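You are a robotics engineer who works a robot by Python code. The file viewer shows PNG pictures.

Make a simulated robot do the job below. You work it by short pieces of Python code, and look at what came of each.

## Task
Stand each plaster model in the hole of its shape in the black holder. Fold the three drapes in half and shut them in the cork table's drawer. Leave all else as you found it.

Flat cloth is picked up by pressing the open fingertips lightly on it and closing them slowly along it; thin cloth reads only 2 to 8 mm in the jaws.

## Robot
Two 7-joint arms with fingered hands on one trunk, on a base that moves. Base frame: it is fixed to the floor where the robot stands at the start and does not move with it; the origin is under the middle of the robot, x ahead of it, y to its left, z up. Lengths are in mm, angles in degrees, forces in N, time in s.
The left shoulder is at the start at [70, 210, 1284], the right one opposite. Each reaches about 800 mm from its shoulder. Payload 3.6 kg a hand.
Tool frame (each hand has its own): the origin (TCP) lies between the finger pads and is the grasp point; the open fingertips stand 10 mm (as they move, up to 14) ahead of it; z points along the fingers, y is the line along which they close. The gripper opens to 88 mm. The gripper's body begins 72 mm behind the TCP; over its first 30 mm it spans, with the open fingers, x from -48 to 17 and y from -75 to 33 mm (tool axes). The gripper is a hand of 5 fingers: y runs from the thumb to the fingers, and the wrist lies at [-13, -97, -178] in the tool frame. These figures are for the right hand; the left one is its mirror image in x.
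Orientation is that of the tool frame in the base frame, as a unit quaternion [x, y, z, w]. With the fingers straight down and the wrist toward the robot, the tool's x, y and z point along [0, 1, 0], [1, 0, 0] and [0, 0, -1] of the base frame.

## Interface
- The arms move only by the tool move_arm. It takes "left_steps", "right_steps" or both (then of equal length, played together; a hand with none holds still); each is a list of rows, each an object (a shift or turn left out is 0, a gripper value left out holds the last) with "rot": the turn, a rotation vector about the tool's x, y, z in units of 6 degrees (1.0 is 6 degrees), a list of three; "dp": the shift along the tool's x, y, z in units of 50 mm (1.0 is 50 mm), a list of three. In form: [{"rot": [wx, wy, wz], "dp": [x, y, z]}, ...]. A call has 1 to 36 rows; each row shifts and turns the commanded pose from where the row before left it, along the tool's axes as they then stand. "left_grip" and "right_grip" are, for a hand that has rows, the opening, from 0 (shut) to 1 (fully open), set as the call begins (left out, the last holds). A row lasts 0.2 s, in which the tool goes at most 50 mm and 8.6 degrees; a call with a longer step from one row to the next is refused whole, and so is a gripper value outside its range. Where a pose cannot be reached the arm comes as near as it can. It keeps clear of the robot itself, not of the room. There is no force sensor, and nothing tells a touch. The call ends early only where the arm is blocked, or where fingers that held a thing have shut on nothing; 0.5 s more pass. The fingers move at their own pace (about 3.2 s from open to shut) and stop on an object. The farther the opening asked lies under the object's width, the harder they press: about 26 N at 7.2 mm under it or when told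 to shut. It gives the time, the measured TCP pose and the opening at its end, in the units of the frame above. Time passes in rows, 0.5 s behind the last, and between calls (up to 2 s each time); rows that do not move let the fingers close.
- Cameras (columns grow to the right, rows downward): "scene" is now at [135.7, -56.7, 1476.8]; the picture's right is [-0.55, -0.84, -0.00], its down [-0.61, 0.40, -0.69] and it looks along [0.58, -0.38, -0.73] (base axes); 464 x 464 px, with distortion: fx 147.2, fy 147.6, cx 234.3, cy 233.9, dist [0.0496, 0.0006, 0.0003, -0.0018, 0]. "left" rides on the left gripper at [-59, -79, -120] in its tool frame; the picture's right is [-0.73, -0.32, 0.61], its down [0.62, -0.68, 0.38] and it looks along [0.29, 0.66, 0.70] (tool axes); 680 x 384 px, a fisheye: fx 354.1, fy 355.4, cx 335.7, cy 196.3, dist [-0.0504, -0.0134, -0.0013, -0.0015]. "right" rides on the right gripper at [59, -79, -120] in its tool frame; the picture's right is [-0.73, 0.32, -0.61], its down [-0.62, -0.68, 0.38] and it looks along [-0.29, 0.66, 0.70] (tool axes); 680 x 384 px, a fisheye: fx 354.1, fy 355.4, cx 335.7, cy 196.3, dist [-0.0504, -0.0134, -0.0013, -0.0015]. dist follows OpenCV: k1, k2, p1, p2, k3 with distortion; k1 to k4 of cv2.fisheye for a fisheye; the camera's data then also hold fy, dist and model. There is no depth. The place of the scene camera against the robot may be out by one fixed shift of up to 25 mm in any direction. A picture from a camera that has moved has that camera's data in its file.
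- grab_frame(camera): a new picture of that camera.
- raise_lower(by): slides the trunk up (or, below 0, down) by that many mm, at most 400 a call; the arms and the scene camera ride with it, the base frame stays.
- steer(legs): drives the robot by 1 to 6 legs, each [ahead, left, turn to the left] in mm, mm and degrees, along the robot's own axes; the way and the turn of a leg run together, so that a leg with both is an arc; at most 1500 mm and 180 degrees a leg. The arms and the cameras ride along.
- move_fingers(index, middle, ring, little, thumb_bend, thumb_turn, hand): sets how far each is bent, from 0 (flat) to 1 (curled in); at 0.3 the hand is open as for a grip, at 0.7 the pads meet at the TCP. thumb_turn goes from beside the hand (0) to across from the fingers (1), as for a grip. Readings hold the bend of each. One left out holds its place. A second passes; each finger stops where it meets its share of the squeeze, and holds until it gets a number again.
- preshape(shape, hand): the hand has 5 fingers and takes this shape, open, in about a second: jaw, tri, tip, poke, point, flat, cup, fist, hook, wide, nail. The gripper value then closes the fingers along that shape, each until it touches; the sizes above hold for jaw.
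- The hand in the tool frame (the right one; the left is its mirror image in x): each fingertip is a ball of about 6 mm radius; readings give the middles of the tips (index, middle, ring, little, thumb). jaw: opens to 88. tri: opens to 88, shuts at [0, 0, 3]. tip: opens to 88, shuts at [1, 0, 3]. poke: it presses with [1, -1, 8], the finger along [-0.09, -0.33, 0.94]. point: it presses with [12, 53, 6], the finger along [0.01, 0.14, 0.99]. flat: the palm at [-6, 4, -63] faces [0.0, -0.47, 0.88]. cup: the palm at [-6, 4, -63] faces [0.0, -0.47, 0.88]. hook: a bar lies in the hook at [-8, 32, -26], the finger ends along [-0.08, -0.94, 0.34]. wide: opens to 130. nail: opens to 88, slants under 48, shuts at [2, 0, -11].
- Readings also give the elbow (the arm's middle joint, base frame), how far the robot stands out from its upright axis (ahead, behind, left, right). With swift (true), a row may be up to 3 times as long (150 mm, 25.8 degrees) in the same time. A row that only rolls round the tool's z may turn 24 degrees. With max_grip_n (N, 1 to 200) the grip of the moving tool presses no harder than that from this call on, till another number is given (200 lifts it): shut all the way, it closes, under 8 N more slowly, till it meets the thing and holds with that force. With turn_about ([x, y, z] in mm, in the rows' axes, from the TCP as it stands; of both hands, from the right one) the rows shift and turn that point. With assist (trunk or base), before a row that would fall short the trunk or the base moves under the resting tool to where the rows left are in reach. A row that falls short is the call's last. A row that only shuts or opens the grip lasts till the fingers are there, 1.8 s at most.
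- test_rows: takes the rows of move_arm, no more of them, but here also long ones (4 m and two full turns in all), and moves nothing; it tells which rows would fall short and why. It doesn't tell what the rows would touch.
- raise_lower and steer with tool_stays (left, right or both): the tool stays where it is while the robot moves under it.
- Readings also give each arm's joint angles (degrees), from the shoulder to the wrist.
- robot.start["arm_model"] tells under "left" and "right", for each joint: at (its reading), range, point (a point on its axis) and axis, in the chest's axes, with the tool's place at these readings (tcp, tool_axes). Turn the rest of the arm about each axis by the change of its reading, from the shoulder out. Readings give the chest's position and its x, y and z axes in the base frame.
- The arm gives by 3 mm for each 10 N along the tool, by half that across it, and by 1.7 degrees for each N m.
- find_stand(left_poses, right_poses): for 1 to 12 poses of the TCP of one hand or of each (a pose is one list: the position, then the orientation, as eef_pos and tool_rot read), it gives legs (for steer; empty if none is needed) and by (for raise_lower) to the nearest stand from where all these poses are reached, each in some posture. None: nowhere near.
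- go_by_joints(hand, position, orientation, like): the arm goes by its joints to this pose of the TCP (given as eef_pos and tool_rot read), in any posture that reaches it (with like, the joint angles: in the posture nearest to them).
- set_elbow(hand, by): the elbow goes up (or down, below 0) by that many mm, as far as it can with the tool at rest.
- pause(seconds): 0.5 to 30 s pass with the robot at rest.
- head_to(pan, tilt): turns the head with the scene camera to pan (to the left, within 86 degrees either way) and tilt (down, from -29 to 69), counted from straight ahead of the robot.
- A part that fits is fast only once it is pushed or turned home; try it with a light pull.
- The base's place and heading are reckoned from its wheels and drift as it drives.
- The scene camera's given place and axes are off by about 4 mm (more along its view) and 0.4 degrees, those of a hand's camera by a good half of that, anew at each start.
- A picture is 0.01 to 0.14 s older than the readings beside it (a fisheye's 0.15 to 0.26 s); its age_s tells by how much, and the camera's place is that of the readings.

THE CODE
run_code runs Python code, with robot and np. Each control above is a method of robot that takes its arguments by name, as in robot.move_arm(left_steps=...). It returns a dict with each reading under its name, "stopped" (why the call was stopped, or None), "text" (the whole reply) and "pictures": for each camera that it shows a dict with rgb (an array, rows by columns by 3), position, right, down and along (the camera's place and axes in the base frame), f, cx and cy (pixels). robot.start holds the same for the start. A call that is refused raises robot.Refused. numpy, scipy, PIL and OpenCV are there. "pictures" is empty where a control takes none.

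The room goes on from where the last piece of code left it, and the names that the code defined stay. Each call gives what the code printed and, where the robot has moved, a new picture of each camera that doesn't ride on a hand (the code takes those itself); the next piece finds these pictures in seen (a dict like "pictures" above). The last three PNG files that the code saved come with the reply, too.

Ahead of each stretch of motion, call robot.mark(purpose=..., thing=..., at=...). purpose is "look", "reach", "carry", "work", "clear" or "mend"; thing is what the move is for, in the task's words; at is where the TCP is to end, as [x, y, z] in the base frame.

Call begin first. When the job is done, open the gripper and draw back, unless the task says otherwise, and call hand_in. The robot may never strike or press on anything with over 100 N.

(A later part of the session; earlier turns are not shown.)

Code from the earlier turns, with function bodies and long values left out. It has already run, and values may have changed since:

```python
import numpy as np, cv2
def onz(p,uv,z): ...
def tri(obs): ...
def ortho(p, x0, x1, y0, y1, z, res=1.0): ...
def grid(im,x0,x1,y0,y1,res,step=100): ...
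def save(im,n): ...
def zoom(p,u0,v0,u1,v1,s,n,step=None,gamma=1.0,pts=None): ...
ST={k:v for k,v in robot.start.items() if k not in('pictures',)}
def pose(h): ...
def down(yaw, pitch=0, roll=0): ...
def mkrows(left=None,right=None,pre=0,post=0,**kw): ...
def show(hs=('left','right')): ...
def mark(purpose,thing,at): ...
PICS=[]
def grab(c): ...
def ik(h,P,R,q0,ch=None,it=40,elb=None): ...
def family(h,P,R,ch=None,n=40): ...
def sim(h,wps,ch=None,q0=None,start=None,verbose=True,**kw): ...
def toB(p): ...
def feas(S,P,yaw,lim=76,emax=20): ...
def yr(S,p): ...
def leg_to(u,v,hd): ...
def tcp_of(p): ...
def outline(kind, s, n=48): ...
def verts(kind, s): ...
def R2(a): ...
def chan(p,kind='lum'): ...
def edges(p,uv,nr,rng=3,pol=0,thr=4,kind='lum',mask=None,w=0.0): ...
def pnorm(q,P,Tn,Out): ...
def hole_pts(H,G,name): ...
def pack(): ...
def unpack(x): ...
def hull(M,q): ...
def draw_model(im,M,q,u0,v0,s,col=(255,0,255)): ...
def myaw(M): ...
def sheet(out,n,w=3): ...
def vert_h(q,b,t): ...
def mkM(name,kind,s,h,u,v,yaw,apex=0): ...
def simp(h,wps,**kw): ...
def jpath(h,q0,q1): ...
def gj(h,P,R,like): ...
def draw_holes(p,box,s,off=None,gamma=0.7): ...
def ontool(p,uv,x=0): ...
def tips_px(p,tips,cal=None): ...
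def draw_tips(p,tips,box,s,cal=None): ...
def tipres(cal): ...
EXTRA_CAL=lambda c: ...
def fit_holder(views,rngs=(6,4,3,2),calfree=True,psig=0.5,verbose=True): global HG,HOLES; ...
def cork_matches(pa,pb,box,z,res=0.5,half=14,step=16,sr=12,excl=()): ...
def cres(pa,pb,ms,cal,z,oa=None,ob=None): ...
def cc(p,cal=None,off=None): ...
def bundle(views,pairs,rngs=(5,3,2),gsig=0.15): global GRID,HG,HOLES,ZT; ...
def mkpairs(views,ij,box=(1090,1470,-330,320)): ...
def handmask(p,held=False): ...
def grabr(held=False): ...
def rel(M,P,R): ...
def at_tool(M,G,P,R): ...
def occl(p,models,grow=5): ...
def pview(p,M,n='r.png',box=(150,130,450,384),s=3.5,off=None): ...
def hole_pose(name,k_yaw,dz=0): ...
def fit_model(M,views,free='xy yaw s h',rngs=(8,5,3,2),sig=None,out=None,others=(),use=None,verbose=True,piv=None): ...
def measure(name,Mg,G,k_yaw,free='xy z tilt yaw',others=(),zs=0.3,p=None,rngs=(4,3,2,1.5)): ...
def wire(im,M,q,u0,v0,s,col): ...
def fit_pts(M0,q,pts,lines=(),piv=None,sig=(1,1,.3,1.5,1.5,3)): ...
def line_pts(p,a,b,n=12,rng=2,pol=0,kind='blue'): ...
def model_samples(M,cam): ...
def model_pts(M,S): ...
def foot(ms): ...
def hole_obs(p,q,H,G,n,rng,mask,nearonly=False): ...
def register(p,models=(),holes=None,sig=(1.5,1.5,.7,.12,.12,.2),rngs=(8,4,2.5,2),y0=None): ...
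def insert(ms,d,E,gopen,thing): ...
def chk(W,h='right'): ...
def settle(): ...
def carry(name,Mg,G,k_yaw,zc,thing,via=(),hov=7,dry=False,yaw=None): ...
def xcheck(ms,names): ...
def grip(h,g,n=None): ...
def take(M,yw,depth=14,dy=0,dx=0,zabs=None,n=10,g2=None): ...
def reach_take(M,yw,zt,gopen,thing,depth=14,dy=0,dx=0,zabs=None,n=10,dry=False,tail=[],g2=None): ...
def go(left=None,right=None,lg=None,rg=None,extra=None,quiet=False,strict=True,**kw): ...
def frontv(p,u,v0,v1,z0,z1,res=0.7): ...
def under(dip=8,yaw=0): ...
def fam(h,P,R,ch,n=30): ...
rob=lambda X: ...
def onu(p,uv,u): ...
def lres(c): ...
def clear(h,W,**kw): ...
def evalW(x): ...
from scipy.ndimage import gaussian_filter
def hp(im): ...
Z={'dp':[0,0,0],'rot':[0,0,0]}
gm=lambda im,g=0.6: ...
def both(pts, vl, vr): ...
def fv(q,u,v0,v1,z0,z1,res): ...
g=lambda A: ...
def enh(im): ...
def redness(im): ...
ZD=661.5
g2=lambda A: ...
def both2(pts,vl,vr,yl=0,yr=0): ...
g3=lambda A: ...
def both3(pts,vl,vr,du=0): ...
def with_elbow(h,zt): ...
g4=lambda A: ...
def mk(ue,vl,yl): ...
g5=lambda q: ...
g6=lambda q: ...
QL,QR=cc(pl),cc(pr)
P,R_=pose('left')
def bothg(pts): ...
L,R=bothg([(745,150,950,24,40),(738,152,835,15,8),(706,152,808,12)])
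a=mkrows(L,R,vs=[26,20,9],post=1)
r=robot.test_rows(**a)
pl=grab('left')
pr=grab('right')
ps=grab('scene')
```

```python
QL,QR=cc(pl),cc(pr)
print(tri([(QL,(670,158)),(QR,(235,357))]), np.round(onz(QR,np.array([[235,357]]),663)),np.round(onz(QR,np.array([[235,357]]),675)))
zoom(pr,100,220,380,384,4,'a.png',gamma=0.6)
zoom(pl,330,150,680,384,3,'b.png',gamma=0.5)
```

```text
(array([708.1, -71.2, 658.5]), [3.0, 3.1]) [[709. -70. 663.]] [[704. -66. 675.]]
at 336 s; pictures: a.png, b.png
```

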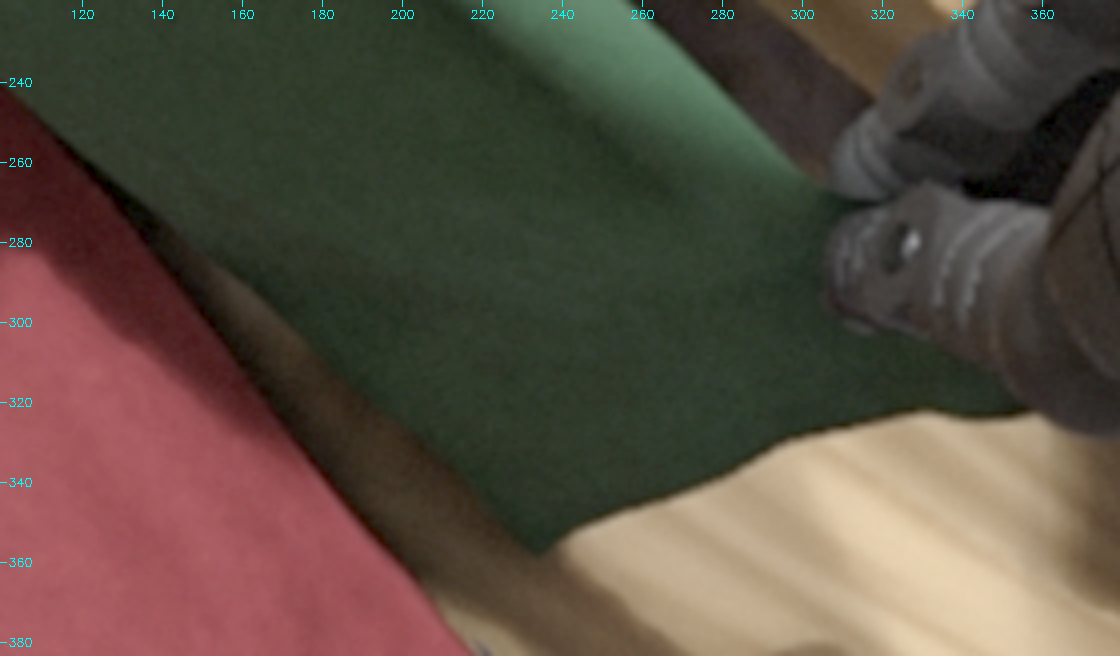

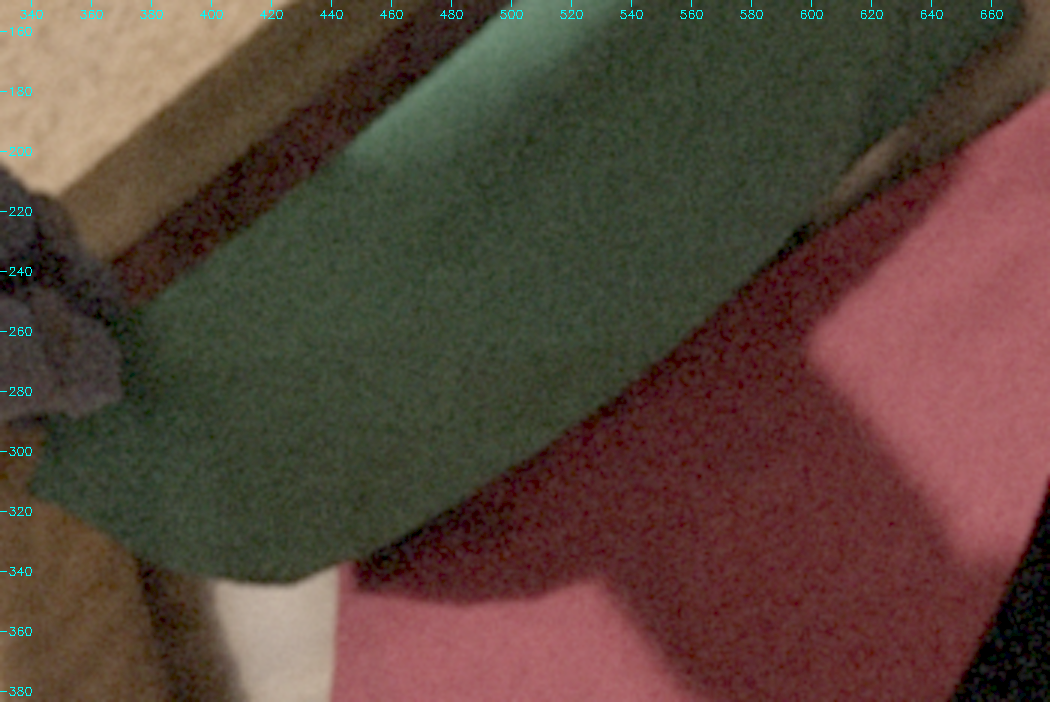

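```python
L=[((708,152,799),down(0,13),5),((714,152,788),down(0,12),8),((665,152,756),down(0,7)),((638,152,718),down(0,3)),((626,152,688),down(0,0))]
R=[((692,-41,797),down(0,12),5),((692,-41,785),down(0,11),8),((644,-41,750),down(0,6)),((618,-41,713),down(0,2)),((606,-41,686),down(0,0))]
a=mkrows(L,R,vs=[8,8,16,16,14],post=2); r=robot.test_rows(**a); print(r['text'][:100]); assert 'every row' in r['text']
mark('carry','green drape',R[-1][0])
go(left=L,right=R,vs=[8,8,16,16,14],post=2); show()
pl=grab('left'); pr=grab('right'); ps=grab('scene'); save(np.vstack([gm(pl['rgb'],0.6),gm(pr['rgb'],0.7)]),'b.png')
g7=lambda q:grid(gm(ortho(q,530,790,-110,230,ZD+8,0.6),0.7),530,790,-110,230,0.6,50)
save(np.vstack([np.hstack([g7(cc(pl)),g7(cc(pr))]),np.hstack([g7(ps),g7(ps)*0])]),'a.png')
```

```text
every row is in reach
left fingertips at the last pose, as now bent (base frame): [[644.0, -79.0, 68
left err [ 0.3 -1.   0.7] ang 0.12 grip 0.0 t 341.7
right err [0.1 0.2 0.7] ang 0.20 grip 0.0 t 341.7
left [626.3 151.  688.7] yaw 0.0 z [0.001, 0.002, -1.0] grip 0.0 elbow [ 366.4  355.8 1015. ] q [-25.3, 24.3, -43.7, 99.6, -41.0, -46.5, 72.6]
right [606.1 -40.8 686.7] yaw -0.2 z [0.0, 0.0, -1.0] grip 0.0 elbow [ 357.2 -256.3 1010. ] q [-26.2, 19.7, -46.6, 97.4, -46.5, -48.5, 74.6]
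t 341.7 base [397.2  35.4   0.1] chest z 1284.4 out [270.0, 270.0, 390.0, 370.0]
at 343 s; pictures: scene, b.png, a.png
```

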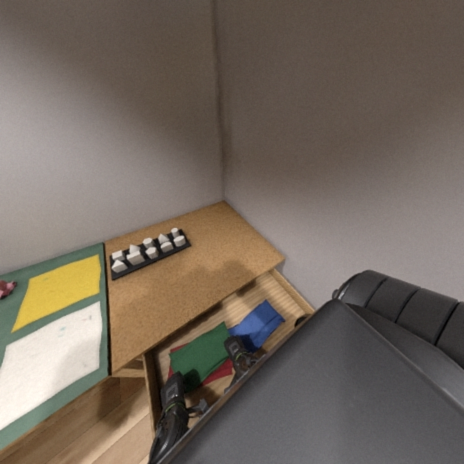

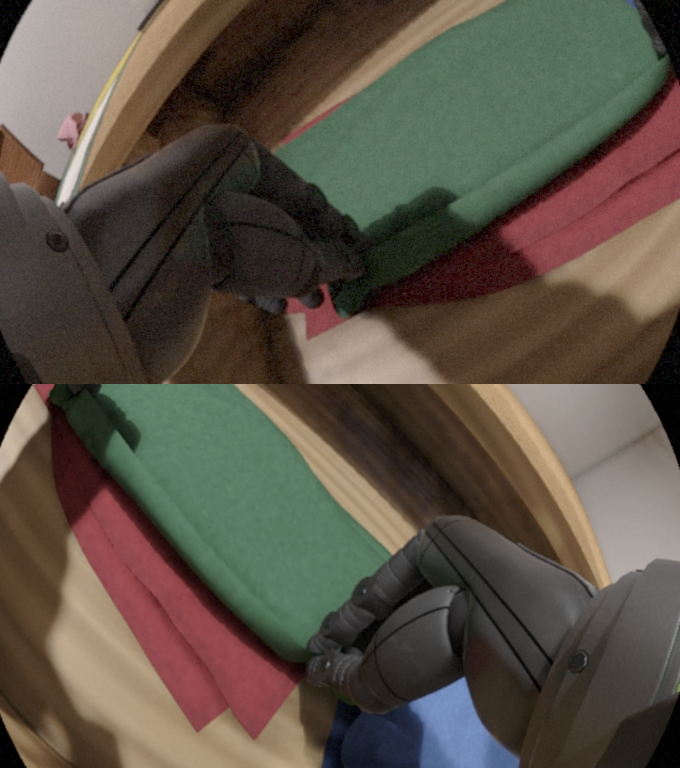

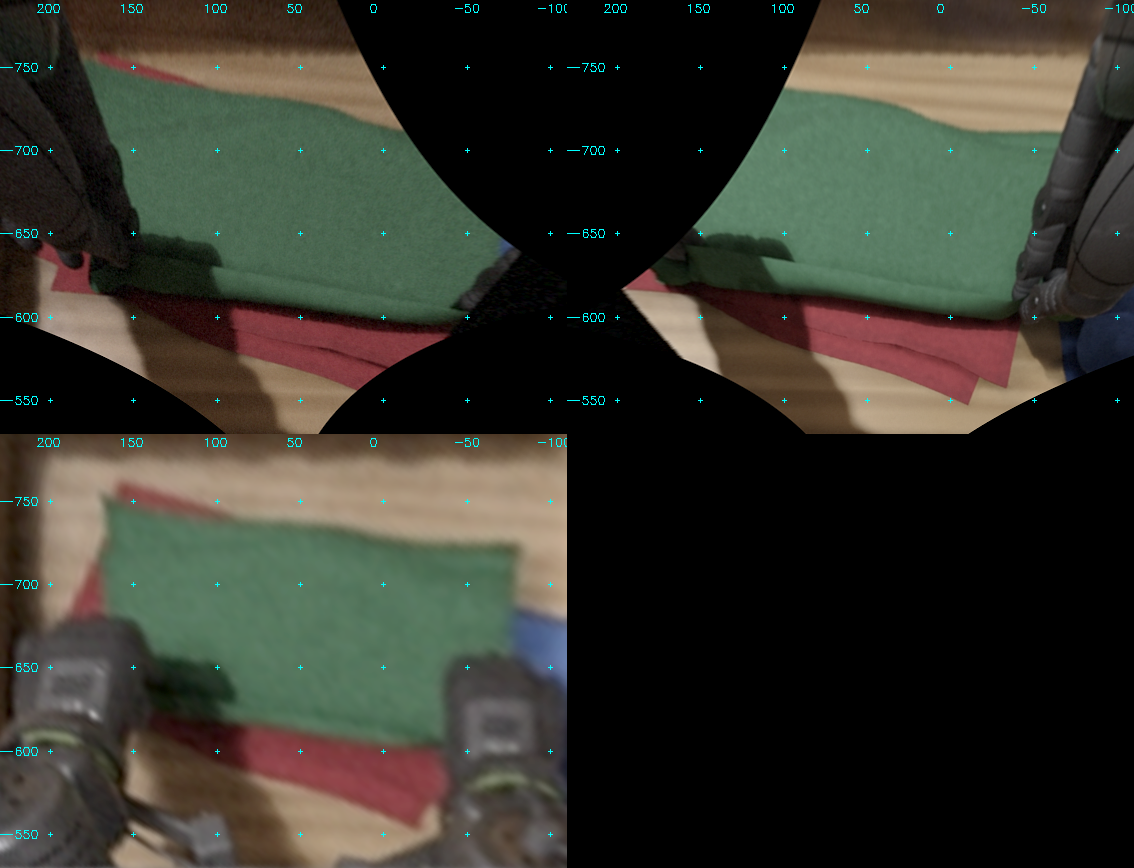

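```python
def avg(cam,n=6):
    P=[grab(cam) for i in range(n)]; p=dict(P[-1]); p['rgb']=np.mean([q['rgb'].astype(float) for q in P],0).round().astype(np.uint8); p['f32']=np.mean([q['rgb'].astype(np.float32) for q in P],0); return p
pl=avg('left'); pr=avg('right'); print(ST['t'])
def enh2(q,u0,u1,v0,v1,z,res,k=1400,s=1.2):
    q=dict(cc(q)); q['rgb']=q.get('f32',q['rgb']); im=np.maximum(ortho(q,u0,u1,v0,v1,z,res),0)
    g_=np.log(im.astype(float).mean(2)+4); h=gaussian_filter(g_,s)-gaussian_filter(g_,8)
    return grid(np.repeat(np.clip(128+h*k,0,255).astype(np.uint8)[...,None],3,2),u0,u1,v0,v1,res,50)
save(np.vstack([enh2(pl,590,780,-110,210,ZD+8,0.35),enh2(pr,590,780,-110,210,ZD+8,0.35)]),'a.png')
```

```text
341.7
at 344 s; pictures: a.png
```

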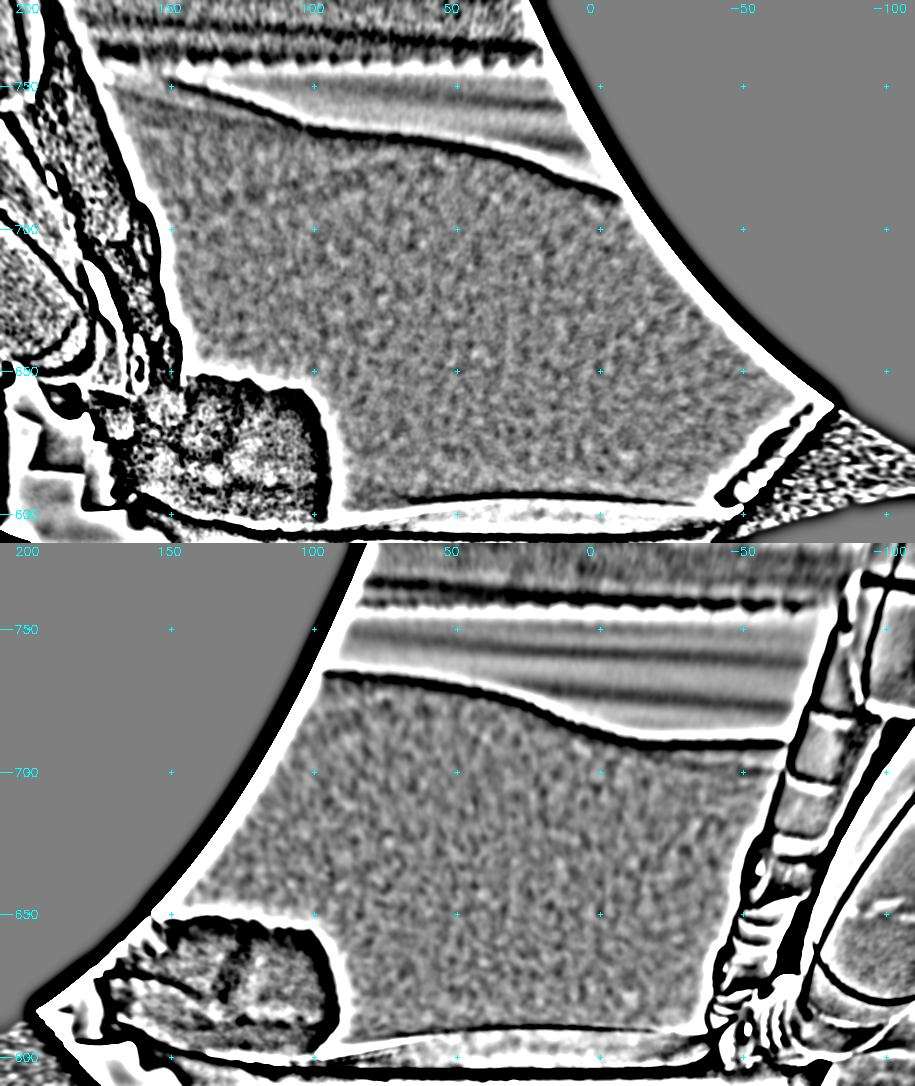

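```python
pl=avg('left',14); psa=avg('scene',10)
g_=np.log(pl['f32'][...,1]+4); h=gaussian_filter(g_,1.0)-gaussian_filter(g_,10)
im=dict(pl); im['rgb']=np.repeat(np.clip(128+h*1500,0,255).astype(np.uint8)[...,None],3,2)
zoom(im,240,0,560,260,3,'a.png')
zoom(pl,240,0,560,260,3,'b.png',gamma=0.7)
save(enh2(psa,540,790,-110,230,ZD+8,0.35,k=1000,s=3),'c.png')
```

```text
at 344 s; pictures: a.png, b.png, c.png
```

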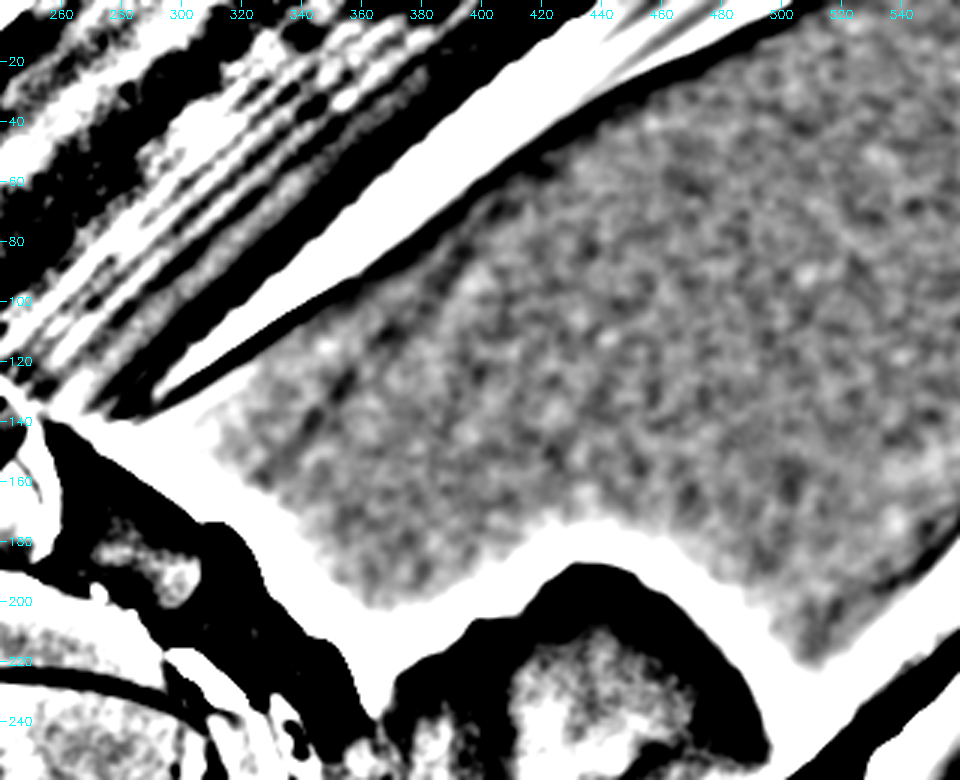

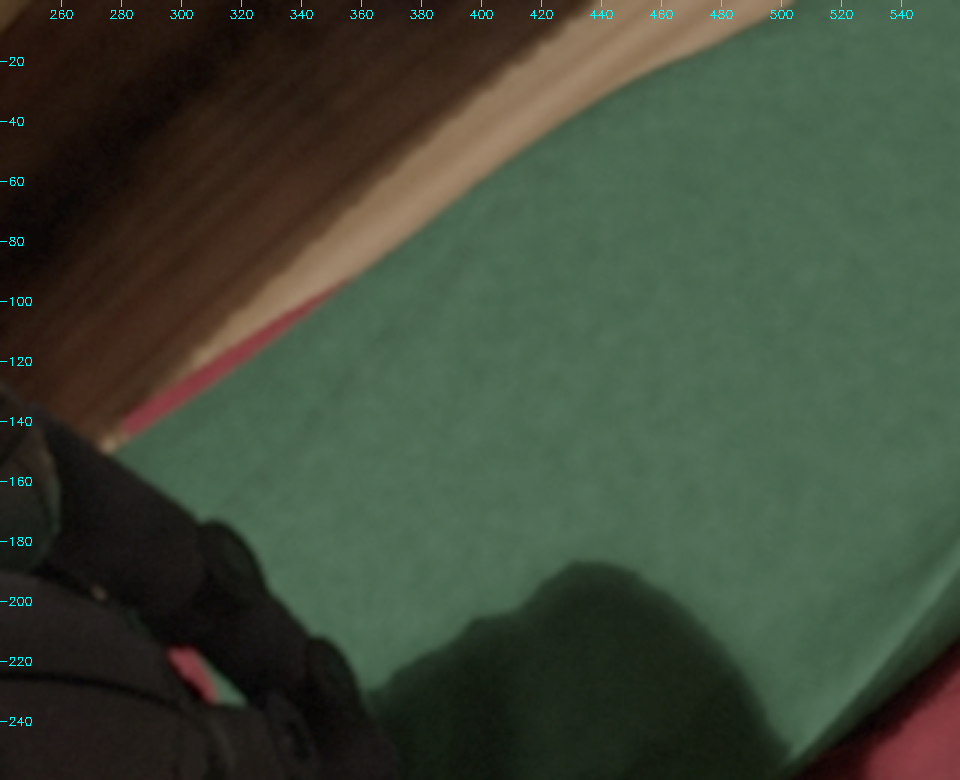

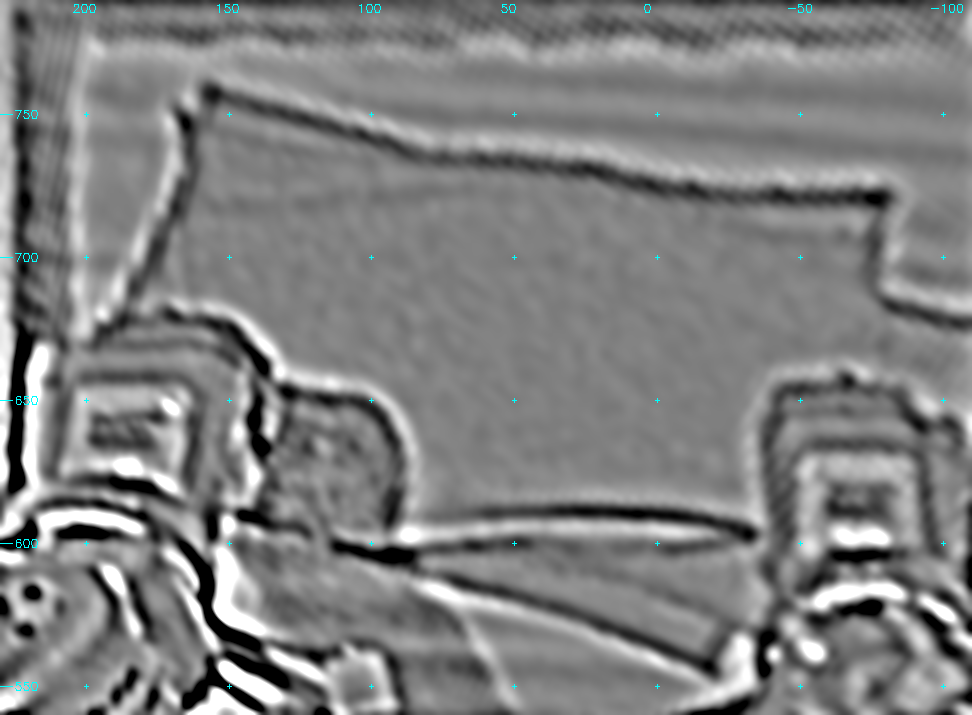

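```python
save(np.vstack([gm(pl['rgb'],0.55),gm(pr['rgb'],0.7)]),'b.png')
zoom(pl,250,190,470,384,4,'a.png',gamma=0.45); zoom(pr,0,0,160,120,5,'c.png',gamma=0.6)
r=robot.test_rows(left_steps=[Z]); print(r['text'])
```

```text
every row is in reach
left fingertips at the last pose, as now bent (base frame): [[639.0, -79.0, 687.0], [641.0, -62.0, 689.0], [650.0, -51.0, 688.0], [656.0, -40.0, 698.0], [650.0, -74.0, 690.0]]
at 344 s; pictures: scene, b.png, a.png, c.png
```

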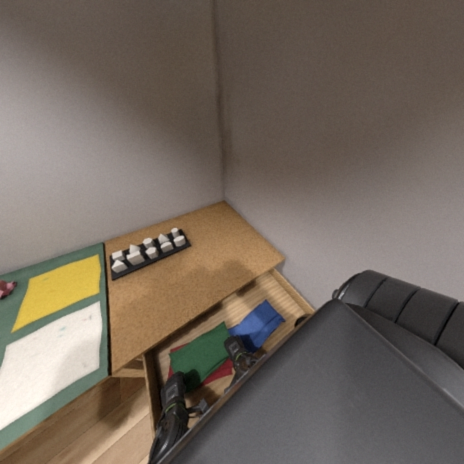

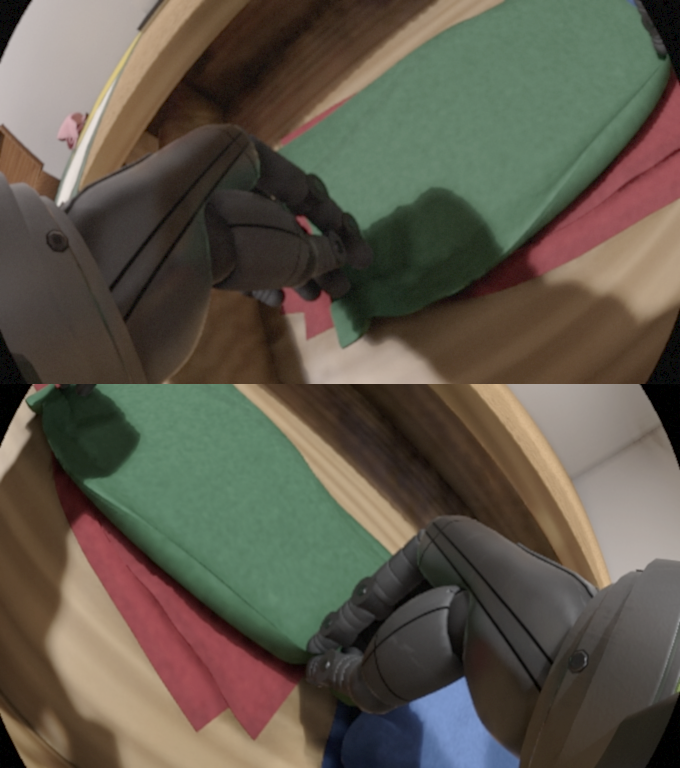

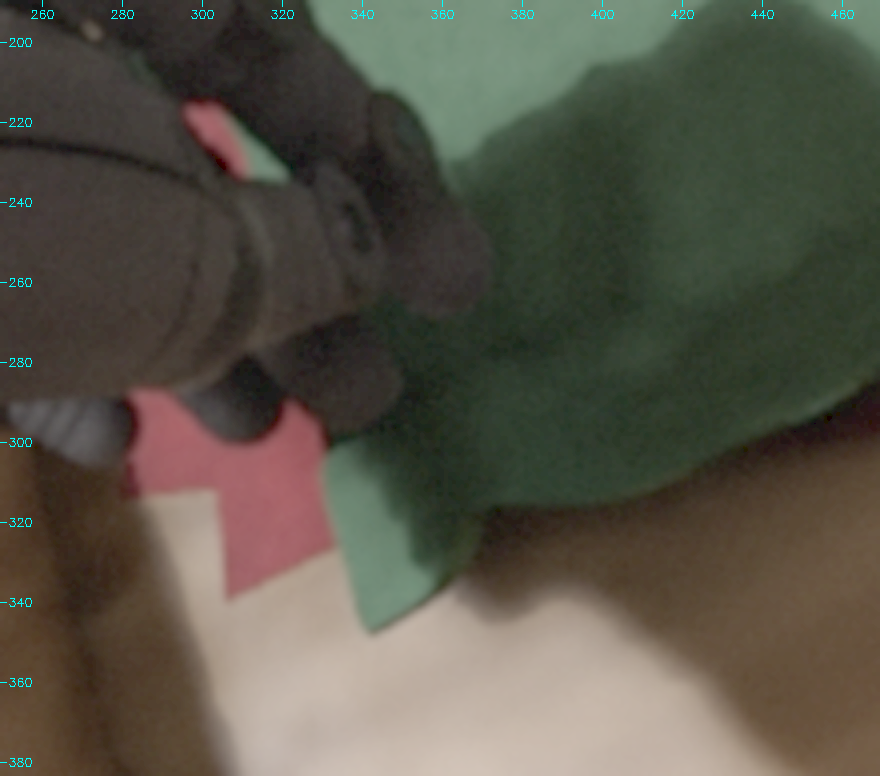

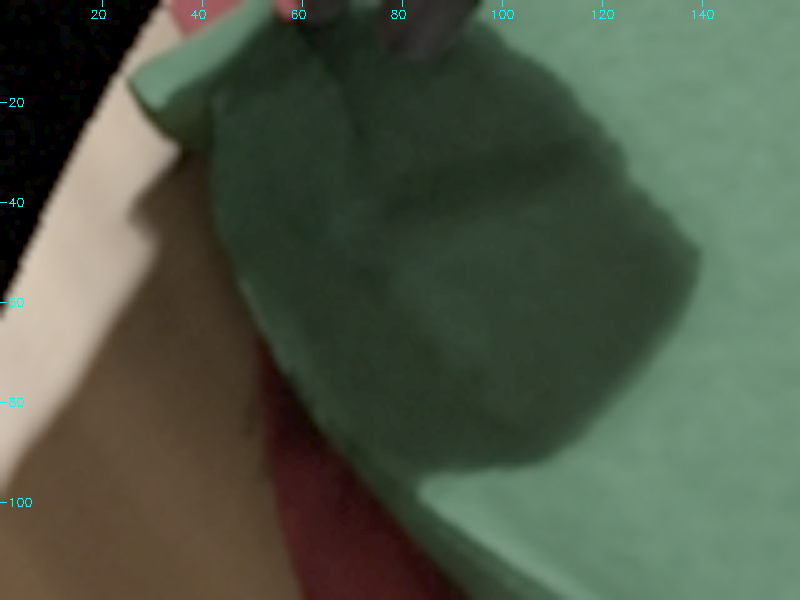

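```python
L=[((626,151,694),down(0,0),3),((628,150,712),down(0,0),8),((635,152,770),down(0,2)),((680,190,830),down(0,10))]
R=[((605,-41,689),down(0,0),3),((585,-41,697),down(0,-2),8),((595,-60,765),down(0,0)),((610,-215,805),down(0,0))]
simp('left',L); simp('right',R)
a=mkrows(L,R,vs=[5,10,30,38],pre=1,post=1); r=robot.test_rows(**a); print(r['text'][:200]); assert 'every row' in r['text']
mark('clear','green drape',R[-1][0])
go(left=L,right=R,lg=0.25,rg=0.25,vs=[5,10,30,38],pre=1,post=1,extra={'max_grip_n':200}); settle(); show()
pl=avg('left',6); pr=avg('right',10); psa=avg('scene',8); save(np.vstack([gm(pl['rgb'],0.7),gm(pr['rgb'],0.8)]),'b.png')
save(grid(gm(ortho(psa,520,790,-370,240,ZD+6,0.55),0.7),520,790,-370,240,0.55,50),'a.png')
save(np.vstack([enh2(pr,530,730,-350,-30,ZD+3,0.33,k=1000,s=1.5),grid(gm(ortho(cc(pr),530,730,-350,-30,ZD+3,0.33),0.9),530,730,-350,-30,0.33,50)]),'c.png')
```

```text
[626 151 694] yaw    0 err 0.1 q [-25.  25. -44. 101. -40. -47.  71.] elb [ 364.  359. 1015.] margin j6 34
   [628 150 712] yaw    0 err 0.0 q [-26.  26. -44. 105. -38. -50.  69.] elb [ 362.  365. 1018.] margin j6 31
   [635 152 770] yaw    0 err 0.0 q [-28.  29. -43. 118. -36. -57.  65.] elb [ 355.  382. 1029.] margin j6 24
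   [680 190 830] yaw    0 err 0.3 q [-28.  37. -38. 129. -34. -57.  65.] elb [ 366.  419. 1047.] margin j4 15
   [605 -41 689] yaw    0 err 0.0 q [-26.  20. -47.  98. -46. -49.  74.] elb [ 354. -257. 1011.] margin j6 32
   [585 -41 697] yaw    0 err 0.0 q [-29.  21. -47. 101. -45. -51.  73.] elb [ 344. -262. 1018.] margin j6 30
   [595 -60 765] yaw    0 err 0.0 q [-32.  28. -46. 118. -41. -58.  67.] elb [ 333. -296. 1037.] margin j6 23
   [ 610 -215  805] yaw    0 err 0.0 q [-44.  58. -28. 129. -27. -47.  79.] elb [ 364. -423. 1141.] margin j4 15
every row is in reach
left fingertips at the last pose, as now bent (base frame): [[703.0, -60.0, 828.0], [705.0, -44.0, 829.0], [714.0, -33.0, 829.0], [719.0, -21.0, 839.0], [714.0, -56.0, 833.0]]
ri
left err [ 0.5  0.5 -1.6] ang 0.24 grip 21.9 t 348.3
right err [ 0.8 -0.8 -0.9] ang 0.17 grip 21.9 t 348.3
left [680.6 190.6 828.4] yaw -0.0 z [0.172, -0.004, -0.985] grip 21.9 elbow [ 370.  422. 1051.] q [-28.3, 38.0, -38.4, 128.6, -34.6, -57.0, 66.1]
right [ 610.8 -215.8  804. ] yaw 0.0 z [-0.0, 0.003, -1.0] grip 21.9 elbow [ 366.6 -425.3 1140. ] q [-43.8, 57.9, -28.1, 129.0, -27.9, -47.6, 79.6]
t 348.8 base [397.2  35.4   0.1] chest z 1284.1 out [320.0, 270.0, 460.0, 540.0]
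at 349 s; pictures: scene, b.png, a.png, c.png
```

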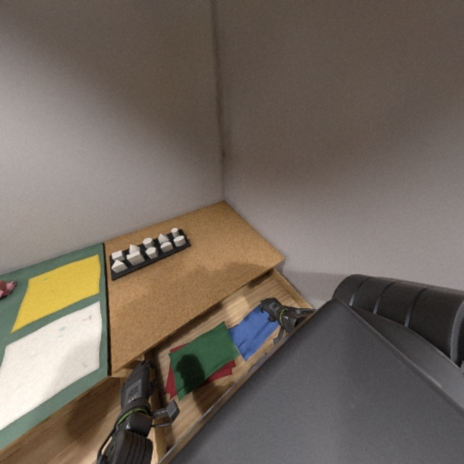

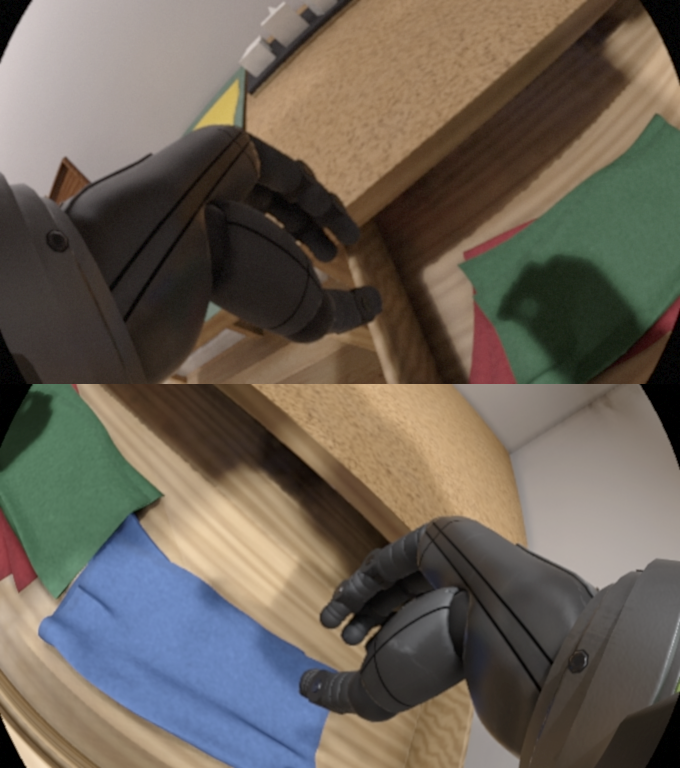

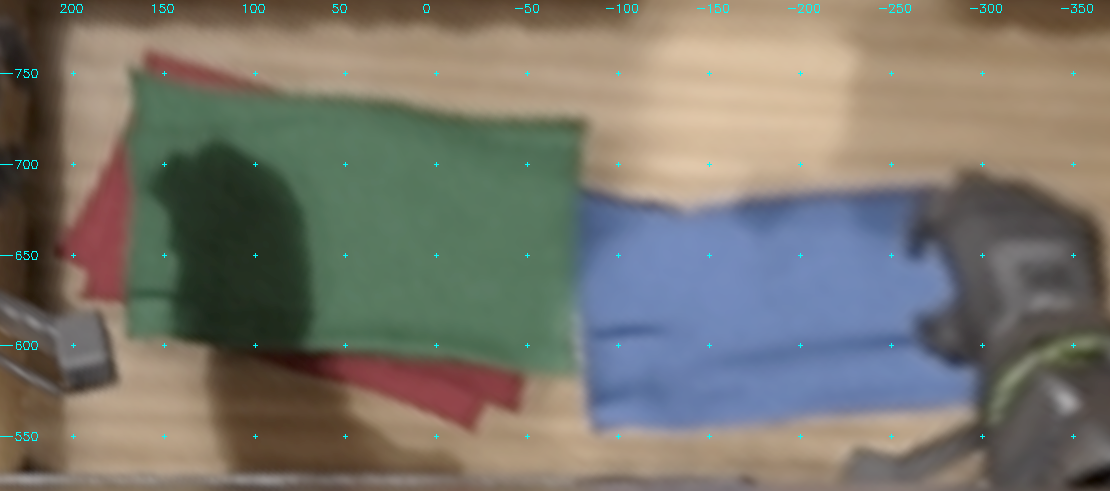

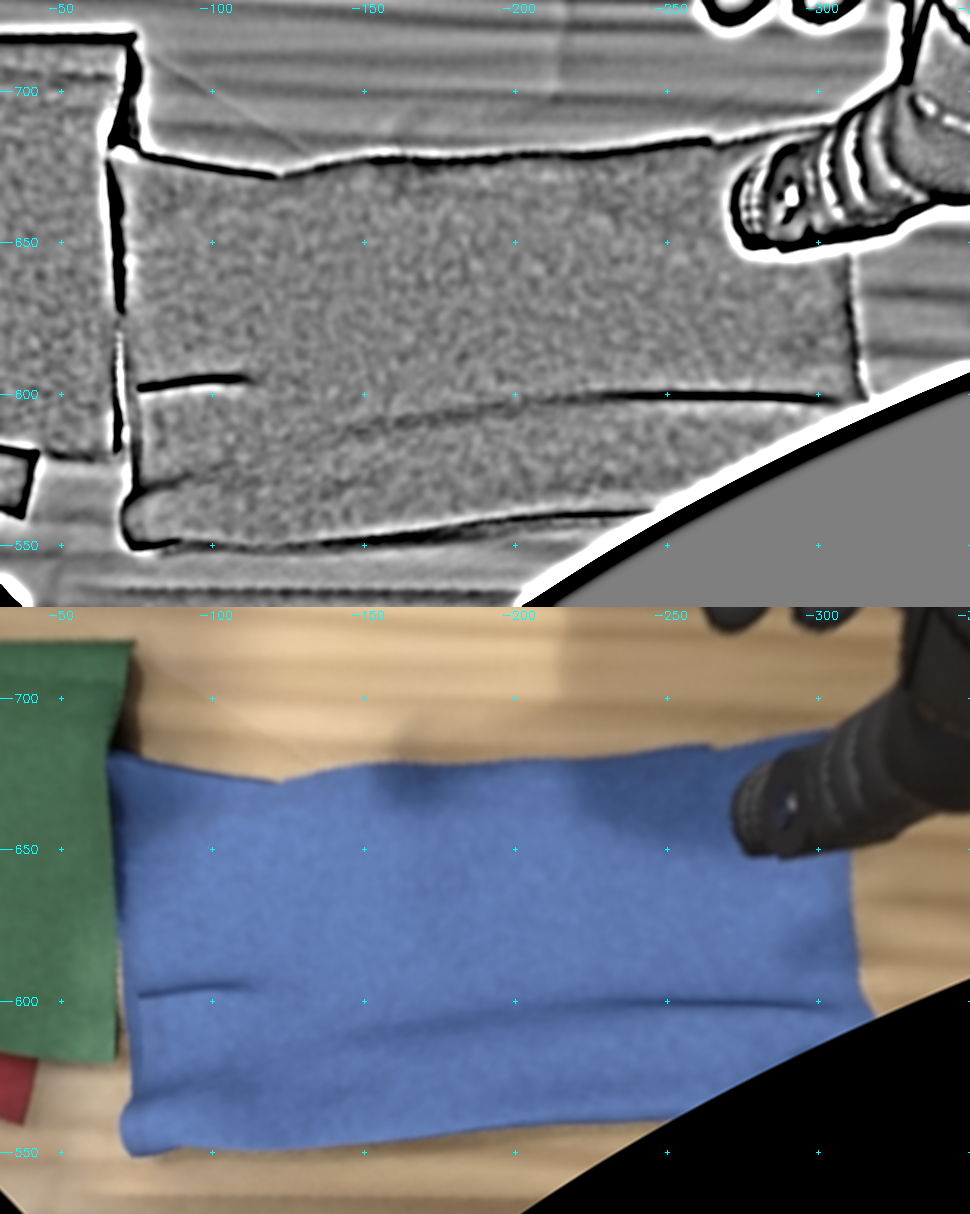

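```python
print([(p['i'],p['cam'],round(p['t'],1)) for p in PICS if 286<p['t']<303])
def pic(cam,t): return [p for p in PICS if p['cam']==cam and abs(p['t']-t)<0.25][-1]
a1=pic('left',294.4); a2=pic('right',294.4); b2=pic('right',291.2); b1=pic('left',291.2)
save(np.hstack([zoom(a1,540,20,680,220,4,None,gamma=0.5),zoom(a2,200,220,360,384,4,None,gamma=0.6)[:800].copy() if False else np.pad(zoom(a2,200,220,360,384,4,None,gamma=0.6),((0,144),(0,0),(0,0)))]),'a.png')
save(np.hstack([zoom(b1,480,0,640,164,4,None,gamma=0.5),zoom(b2,200,220,360,384,4,None,gamma=0.6)]),'b.png')
c2=pic('right',298.0); c1=pic('left',298.0)
zoom(c2,220,80,420,340,4,'c.png',gamma=0.9)
```

```text
[(157, 'left', 287.3), (158, 'right', 287.3), (159, 'left', 291.2), (160, 'right', 291.2), (161, 'left', 294.4), (162, 'right', 294.4), (163, 'left', 298.0), (164, 'right', 298.0), (165, 'scene', 298.0), (166, 'left', 301.9), (167, 'right', 301.9), (168, 'scene', 301.9)]
at 349 s; pictures: a.png, b.png, c.png
```

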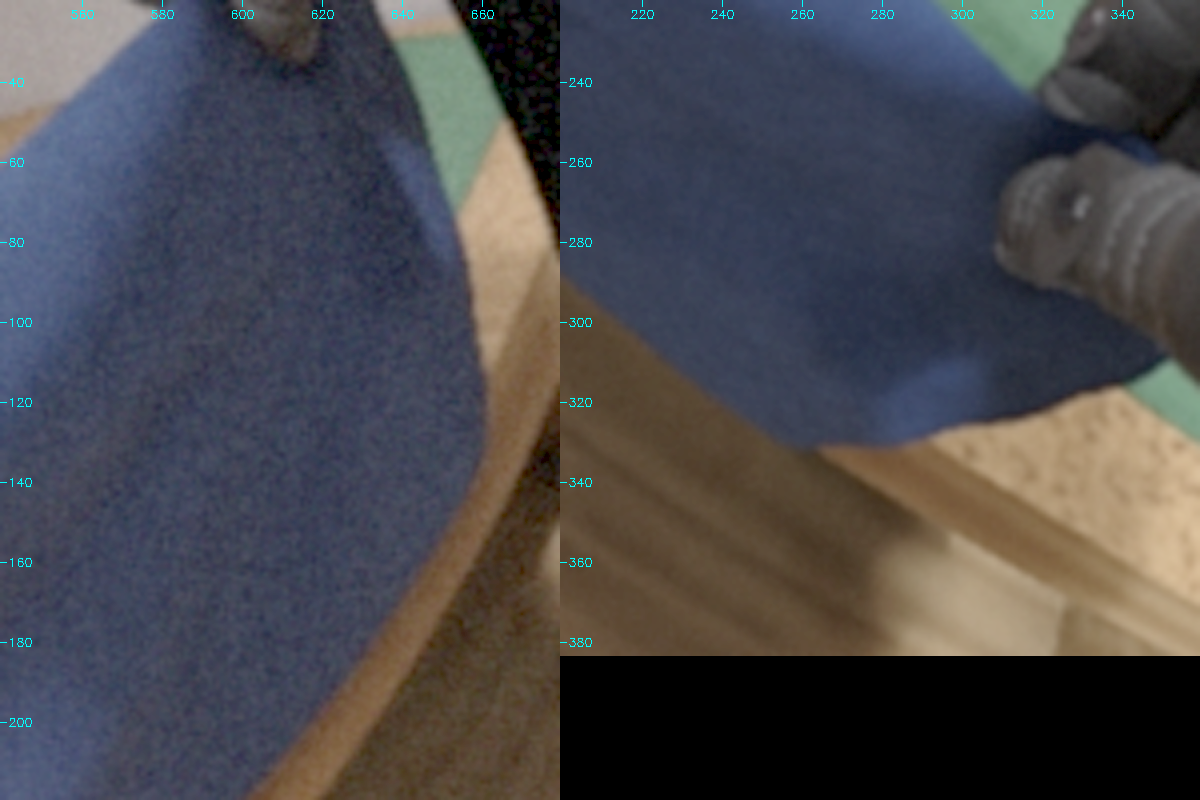

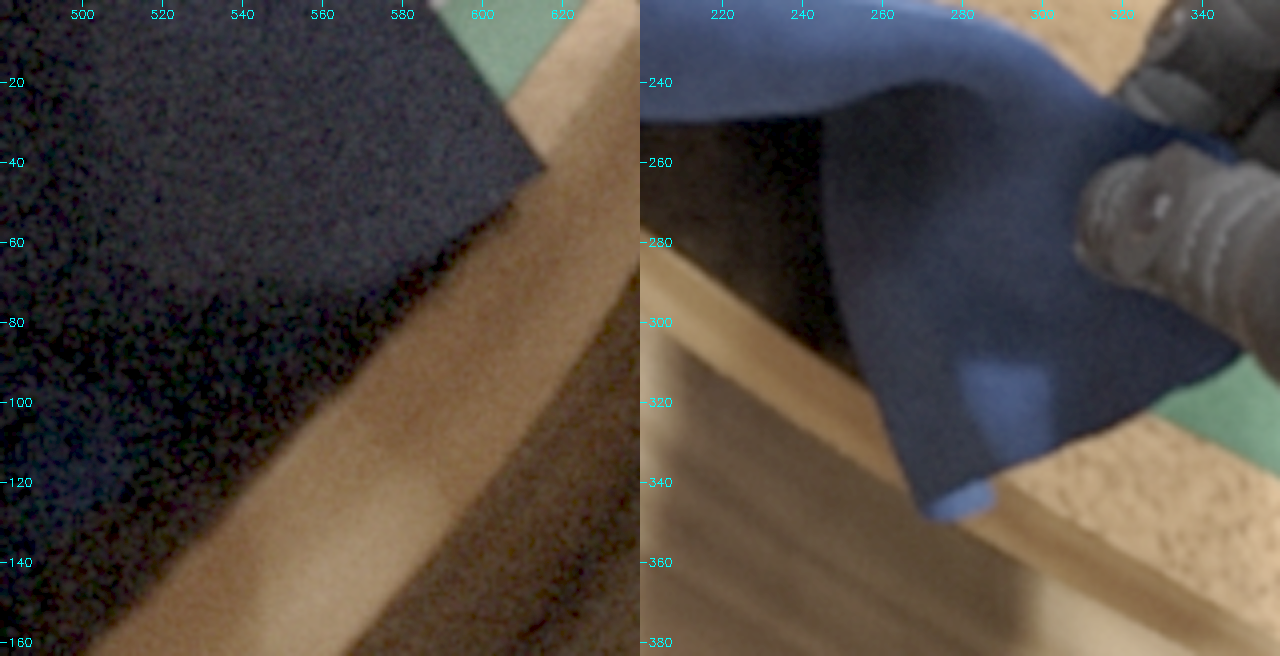

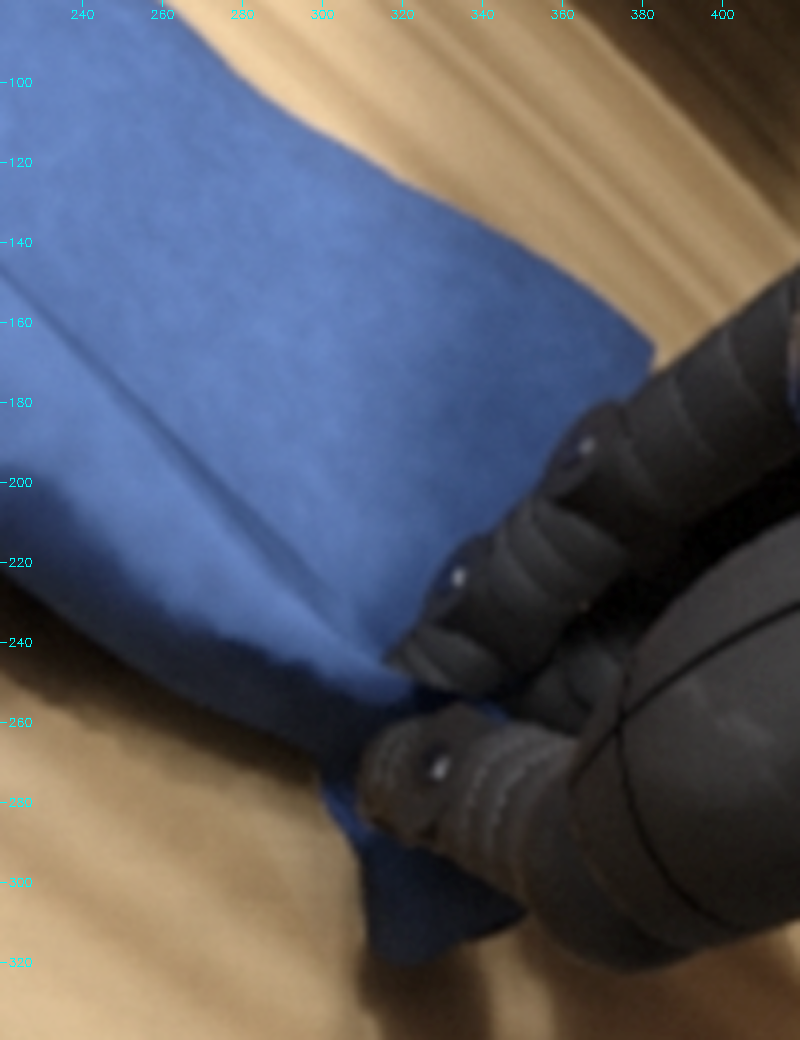

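```python
F=[f for f in family('right',*pose('right'),n=80) if f[1][5]<0 and f[0][1]<-230]
for e,q in F[::2]: print('   elb',np.round(e),'q',np.round(q))
W=[((660,-300,730),down(0)),((662,-305,673),down(0)),((640,-280,730),down(0))]
simp('right',W)
for yw in(-15,-30):
    simp('right',[(w[0],down(yw)) for w in W])
```

```text
elb [ 243. -256. 1090.] q [-55.  16.   4. 129.   6. -37.  11.]
   elb [ 254. -296. 1099.] q [-55.  24.  -1. 129.  -2. -37.  26.]
   elb [ 295. -366. 1119.] q [-53.  40. -11. 129. -16. -40.  53.]
   elb [ 386. -435. 1146.] q [141. 118. 145. 129. -29. -49.  85.]
   elb [ 419. -446. 1154.] q [-28.  67. -48. 129. -31. -53.  93.]
   elb [ 436. -450. 1157.] q [-20.  69. -57. 129. -32. -55.  97.]
   elb [ 450. -452. 1160.] q [167. 109. 115. 129. -32. -56. 100.]
   elb [ 451. -453. 1160.] q [-12.  71. -66. 129. -32. -57. 100.]
   elb [ 465. -454. 1162.] q [ -4.  72. -76. 129. -32. -58. 103.]
   elb [ 476. -455. 1164.] q [  3.  72. -84. 129. -33. -59. 106.]
   elb [ 508. -454. 1169.] q [  23.   72. -106.  129.  -33.  -63.  112.]
   elb [ 560. -444. 1175.] q [  49.   66. -136.  129.  -32.  -69.  122.]
   elb [ 578. -437. 1177.] q [  55.   63. -143.  129.  -32.  -71.  126.]
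   [ 660 -300  730] yaw    0 err 0.0 q [-32.  57. -28. 104. -22. -27.  81.] elb [ 395. -422. 1121.] margin j4 18
   [ 662 -305  673] yaw    0 err 0.0 q [-26.  48. -30.  89. -27. -19.  80.] elb [ 395. -389. 1078.] margin j1 37
   [ 640 -280  730] yaw    0 err 0.0 q [-36.  55. -27. 107. -26. -30.  81.] elb [ 378. -414. 1117.] margin j1 30
   [ 660 -300  730] yaw  -15 err 0.0 q [-33.  52. -25. 106. -21. -39.  86.] elb [ 379. -404. 1103.] margin j4 18
   [ 662 -305  673] yaw  -15 err 0.0 q [-27.  43. -27.  91. -27. -30.  86.] elb [ 383. -372. 1066.] margin j1 36
   [ 640 -280  730] yaw  -15 err 0.0 q [-37.  49. -25. 109. -26. -41.  86.] elb [ 362. -394. 1100.] margin j1 29
   [ 660 -300  730] yaw  -30 err 0.0 q [-33.  45. -22. 107. -21. -49.  90.] elb [ 366. -380. 1082.] margin j4 17
   [ 662 -305  673] yaw  -30 err 0.0 q [-27.  38. -25.  92. -27. -41.  92.] elb [ 376. -351. 1052.] margin j1 36
   [ 640 -280  730] yaw  -30 err 0.0 q [-36.  42. -23. 110. -25. -51.  91.] elb [ 350. -370. 1080.] margin j6 30
at 349 s; pictures: none, as the robot has not moved
```

```python
W=[((645,-262,762),down(-7),25),((655,-298,722),down(-7))]
o=sim('right',W)
mark('mend','blue drape',(661,-305,673))
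go(right=W,rg=0.38,v=30,post=1); settle(); show()
pr=avg('right',10)
save(np.hstack([enh2(pr,560,730,-350,-200,ZD+3,0.25,k=900,s=2),grid(gm(ortho(cc(pr),560,730,-350,-200,ZD+3,0.25),0.9),560,730,-350,-200,0.25,50)]),'a.png')
zoom(pr,160,120,420,384,4,'b.png',gamma=0.9)
```

```text
right maxerr 0.0 q [-32.9  53.1 -26.8 103.7 -23.6 -31.7  83.7] elbow end [ 382.8 -408.9 1107.4] min elbow v -423 z 1107 min wrist v -299
right err [-0.4 -0.3  0.4] ang 0.47 grip 32.7 t 350.5
left [680.7 190.5 828.4] yaw -0.0 z [0.172, -0.004, -0.985] grip 21.9 elbow [ 370.  422. 1052.] q [-28.3, 37.9, -38.4, 128.4, -34.7, -56.9, 66.2]
right [ 654.7 -298.5  722.1] yaw -6.7 z [-0.002, 0.004, -1.0] grip 32.7 elbow [ 384.8 -411.2 1109. ] q [-33.2, 53.4, -26.9, 103.9, -24.3, -31.5, 84.5]
t 351.0 base [397.2  35.4   0.1] chest z 1285.1 out [320.0, 270.0, 460.0, 530.0]
at 351 s; pictures: scene, a.png, b.png
```

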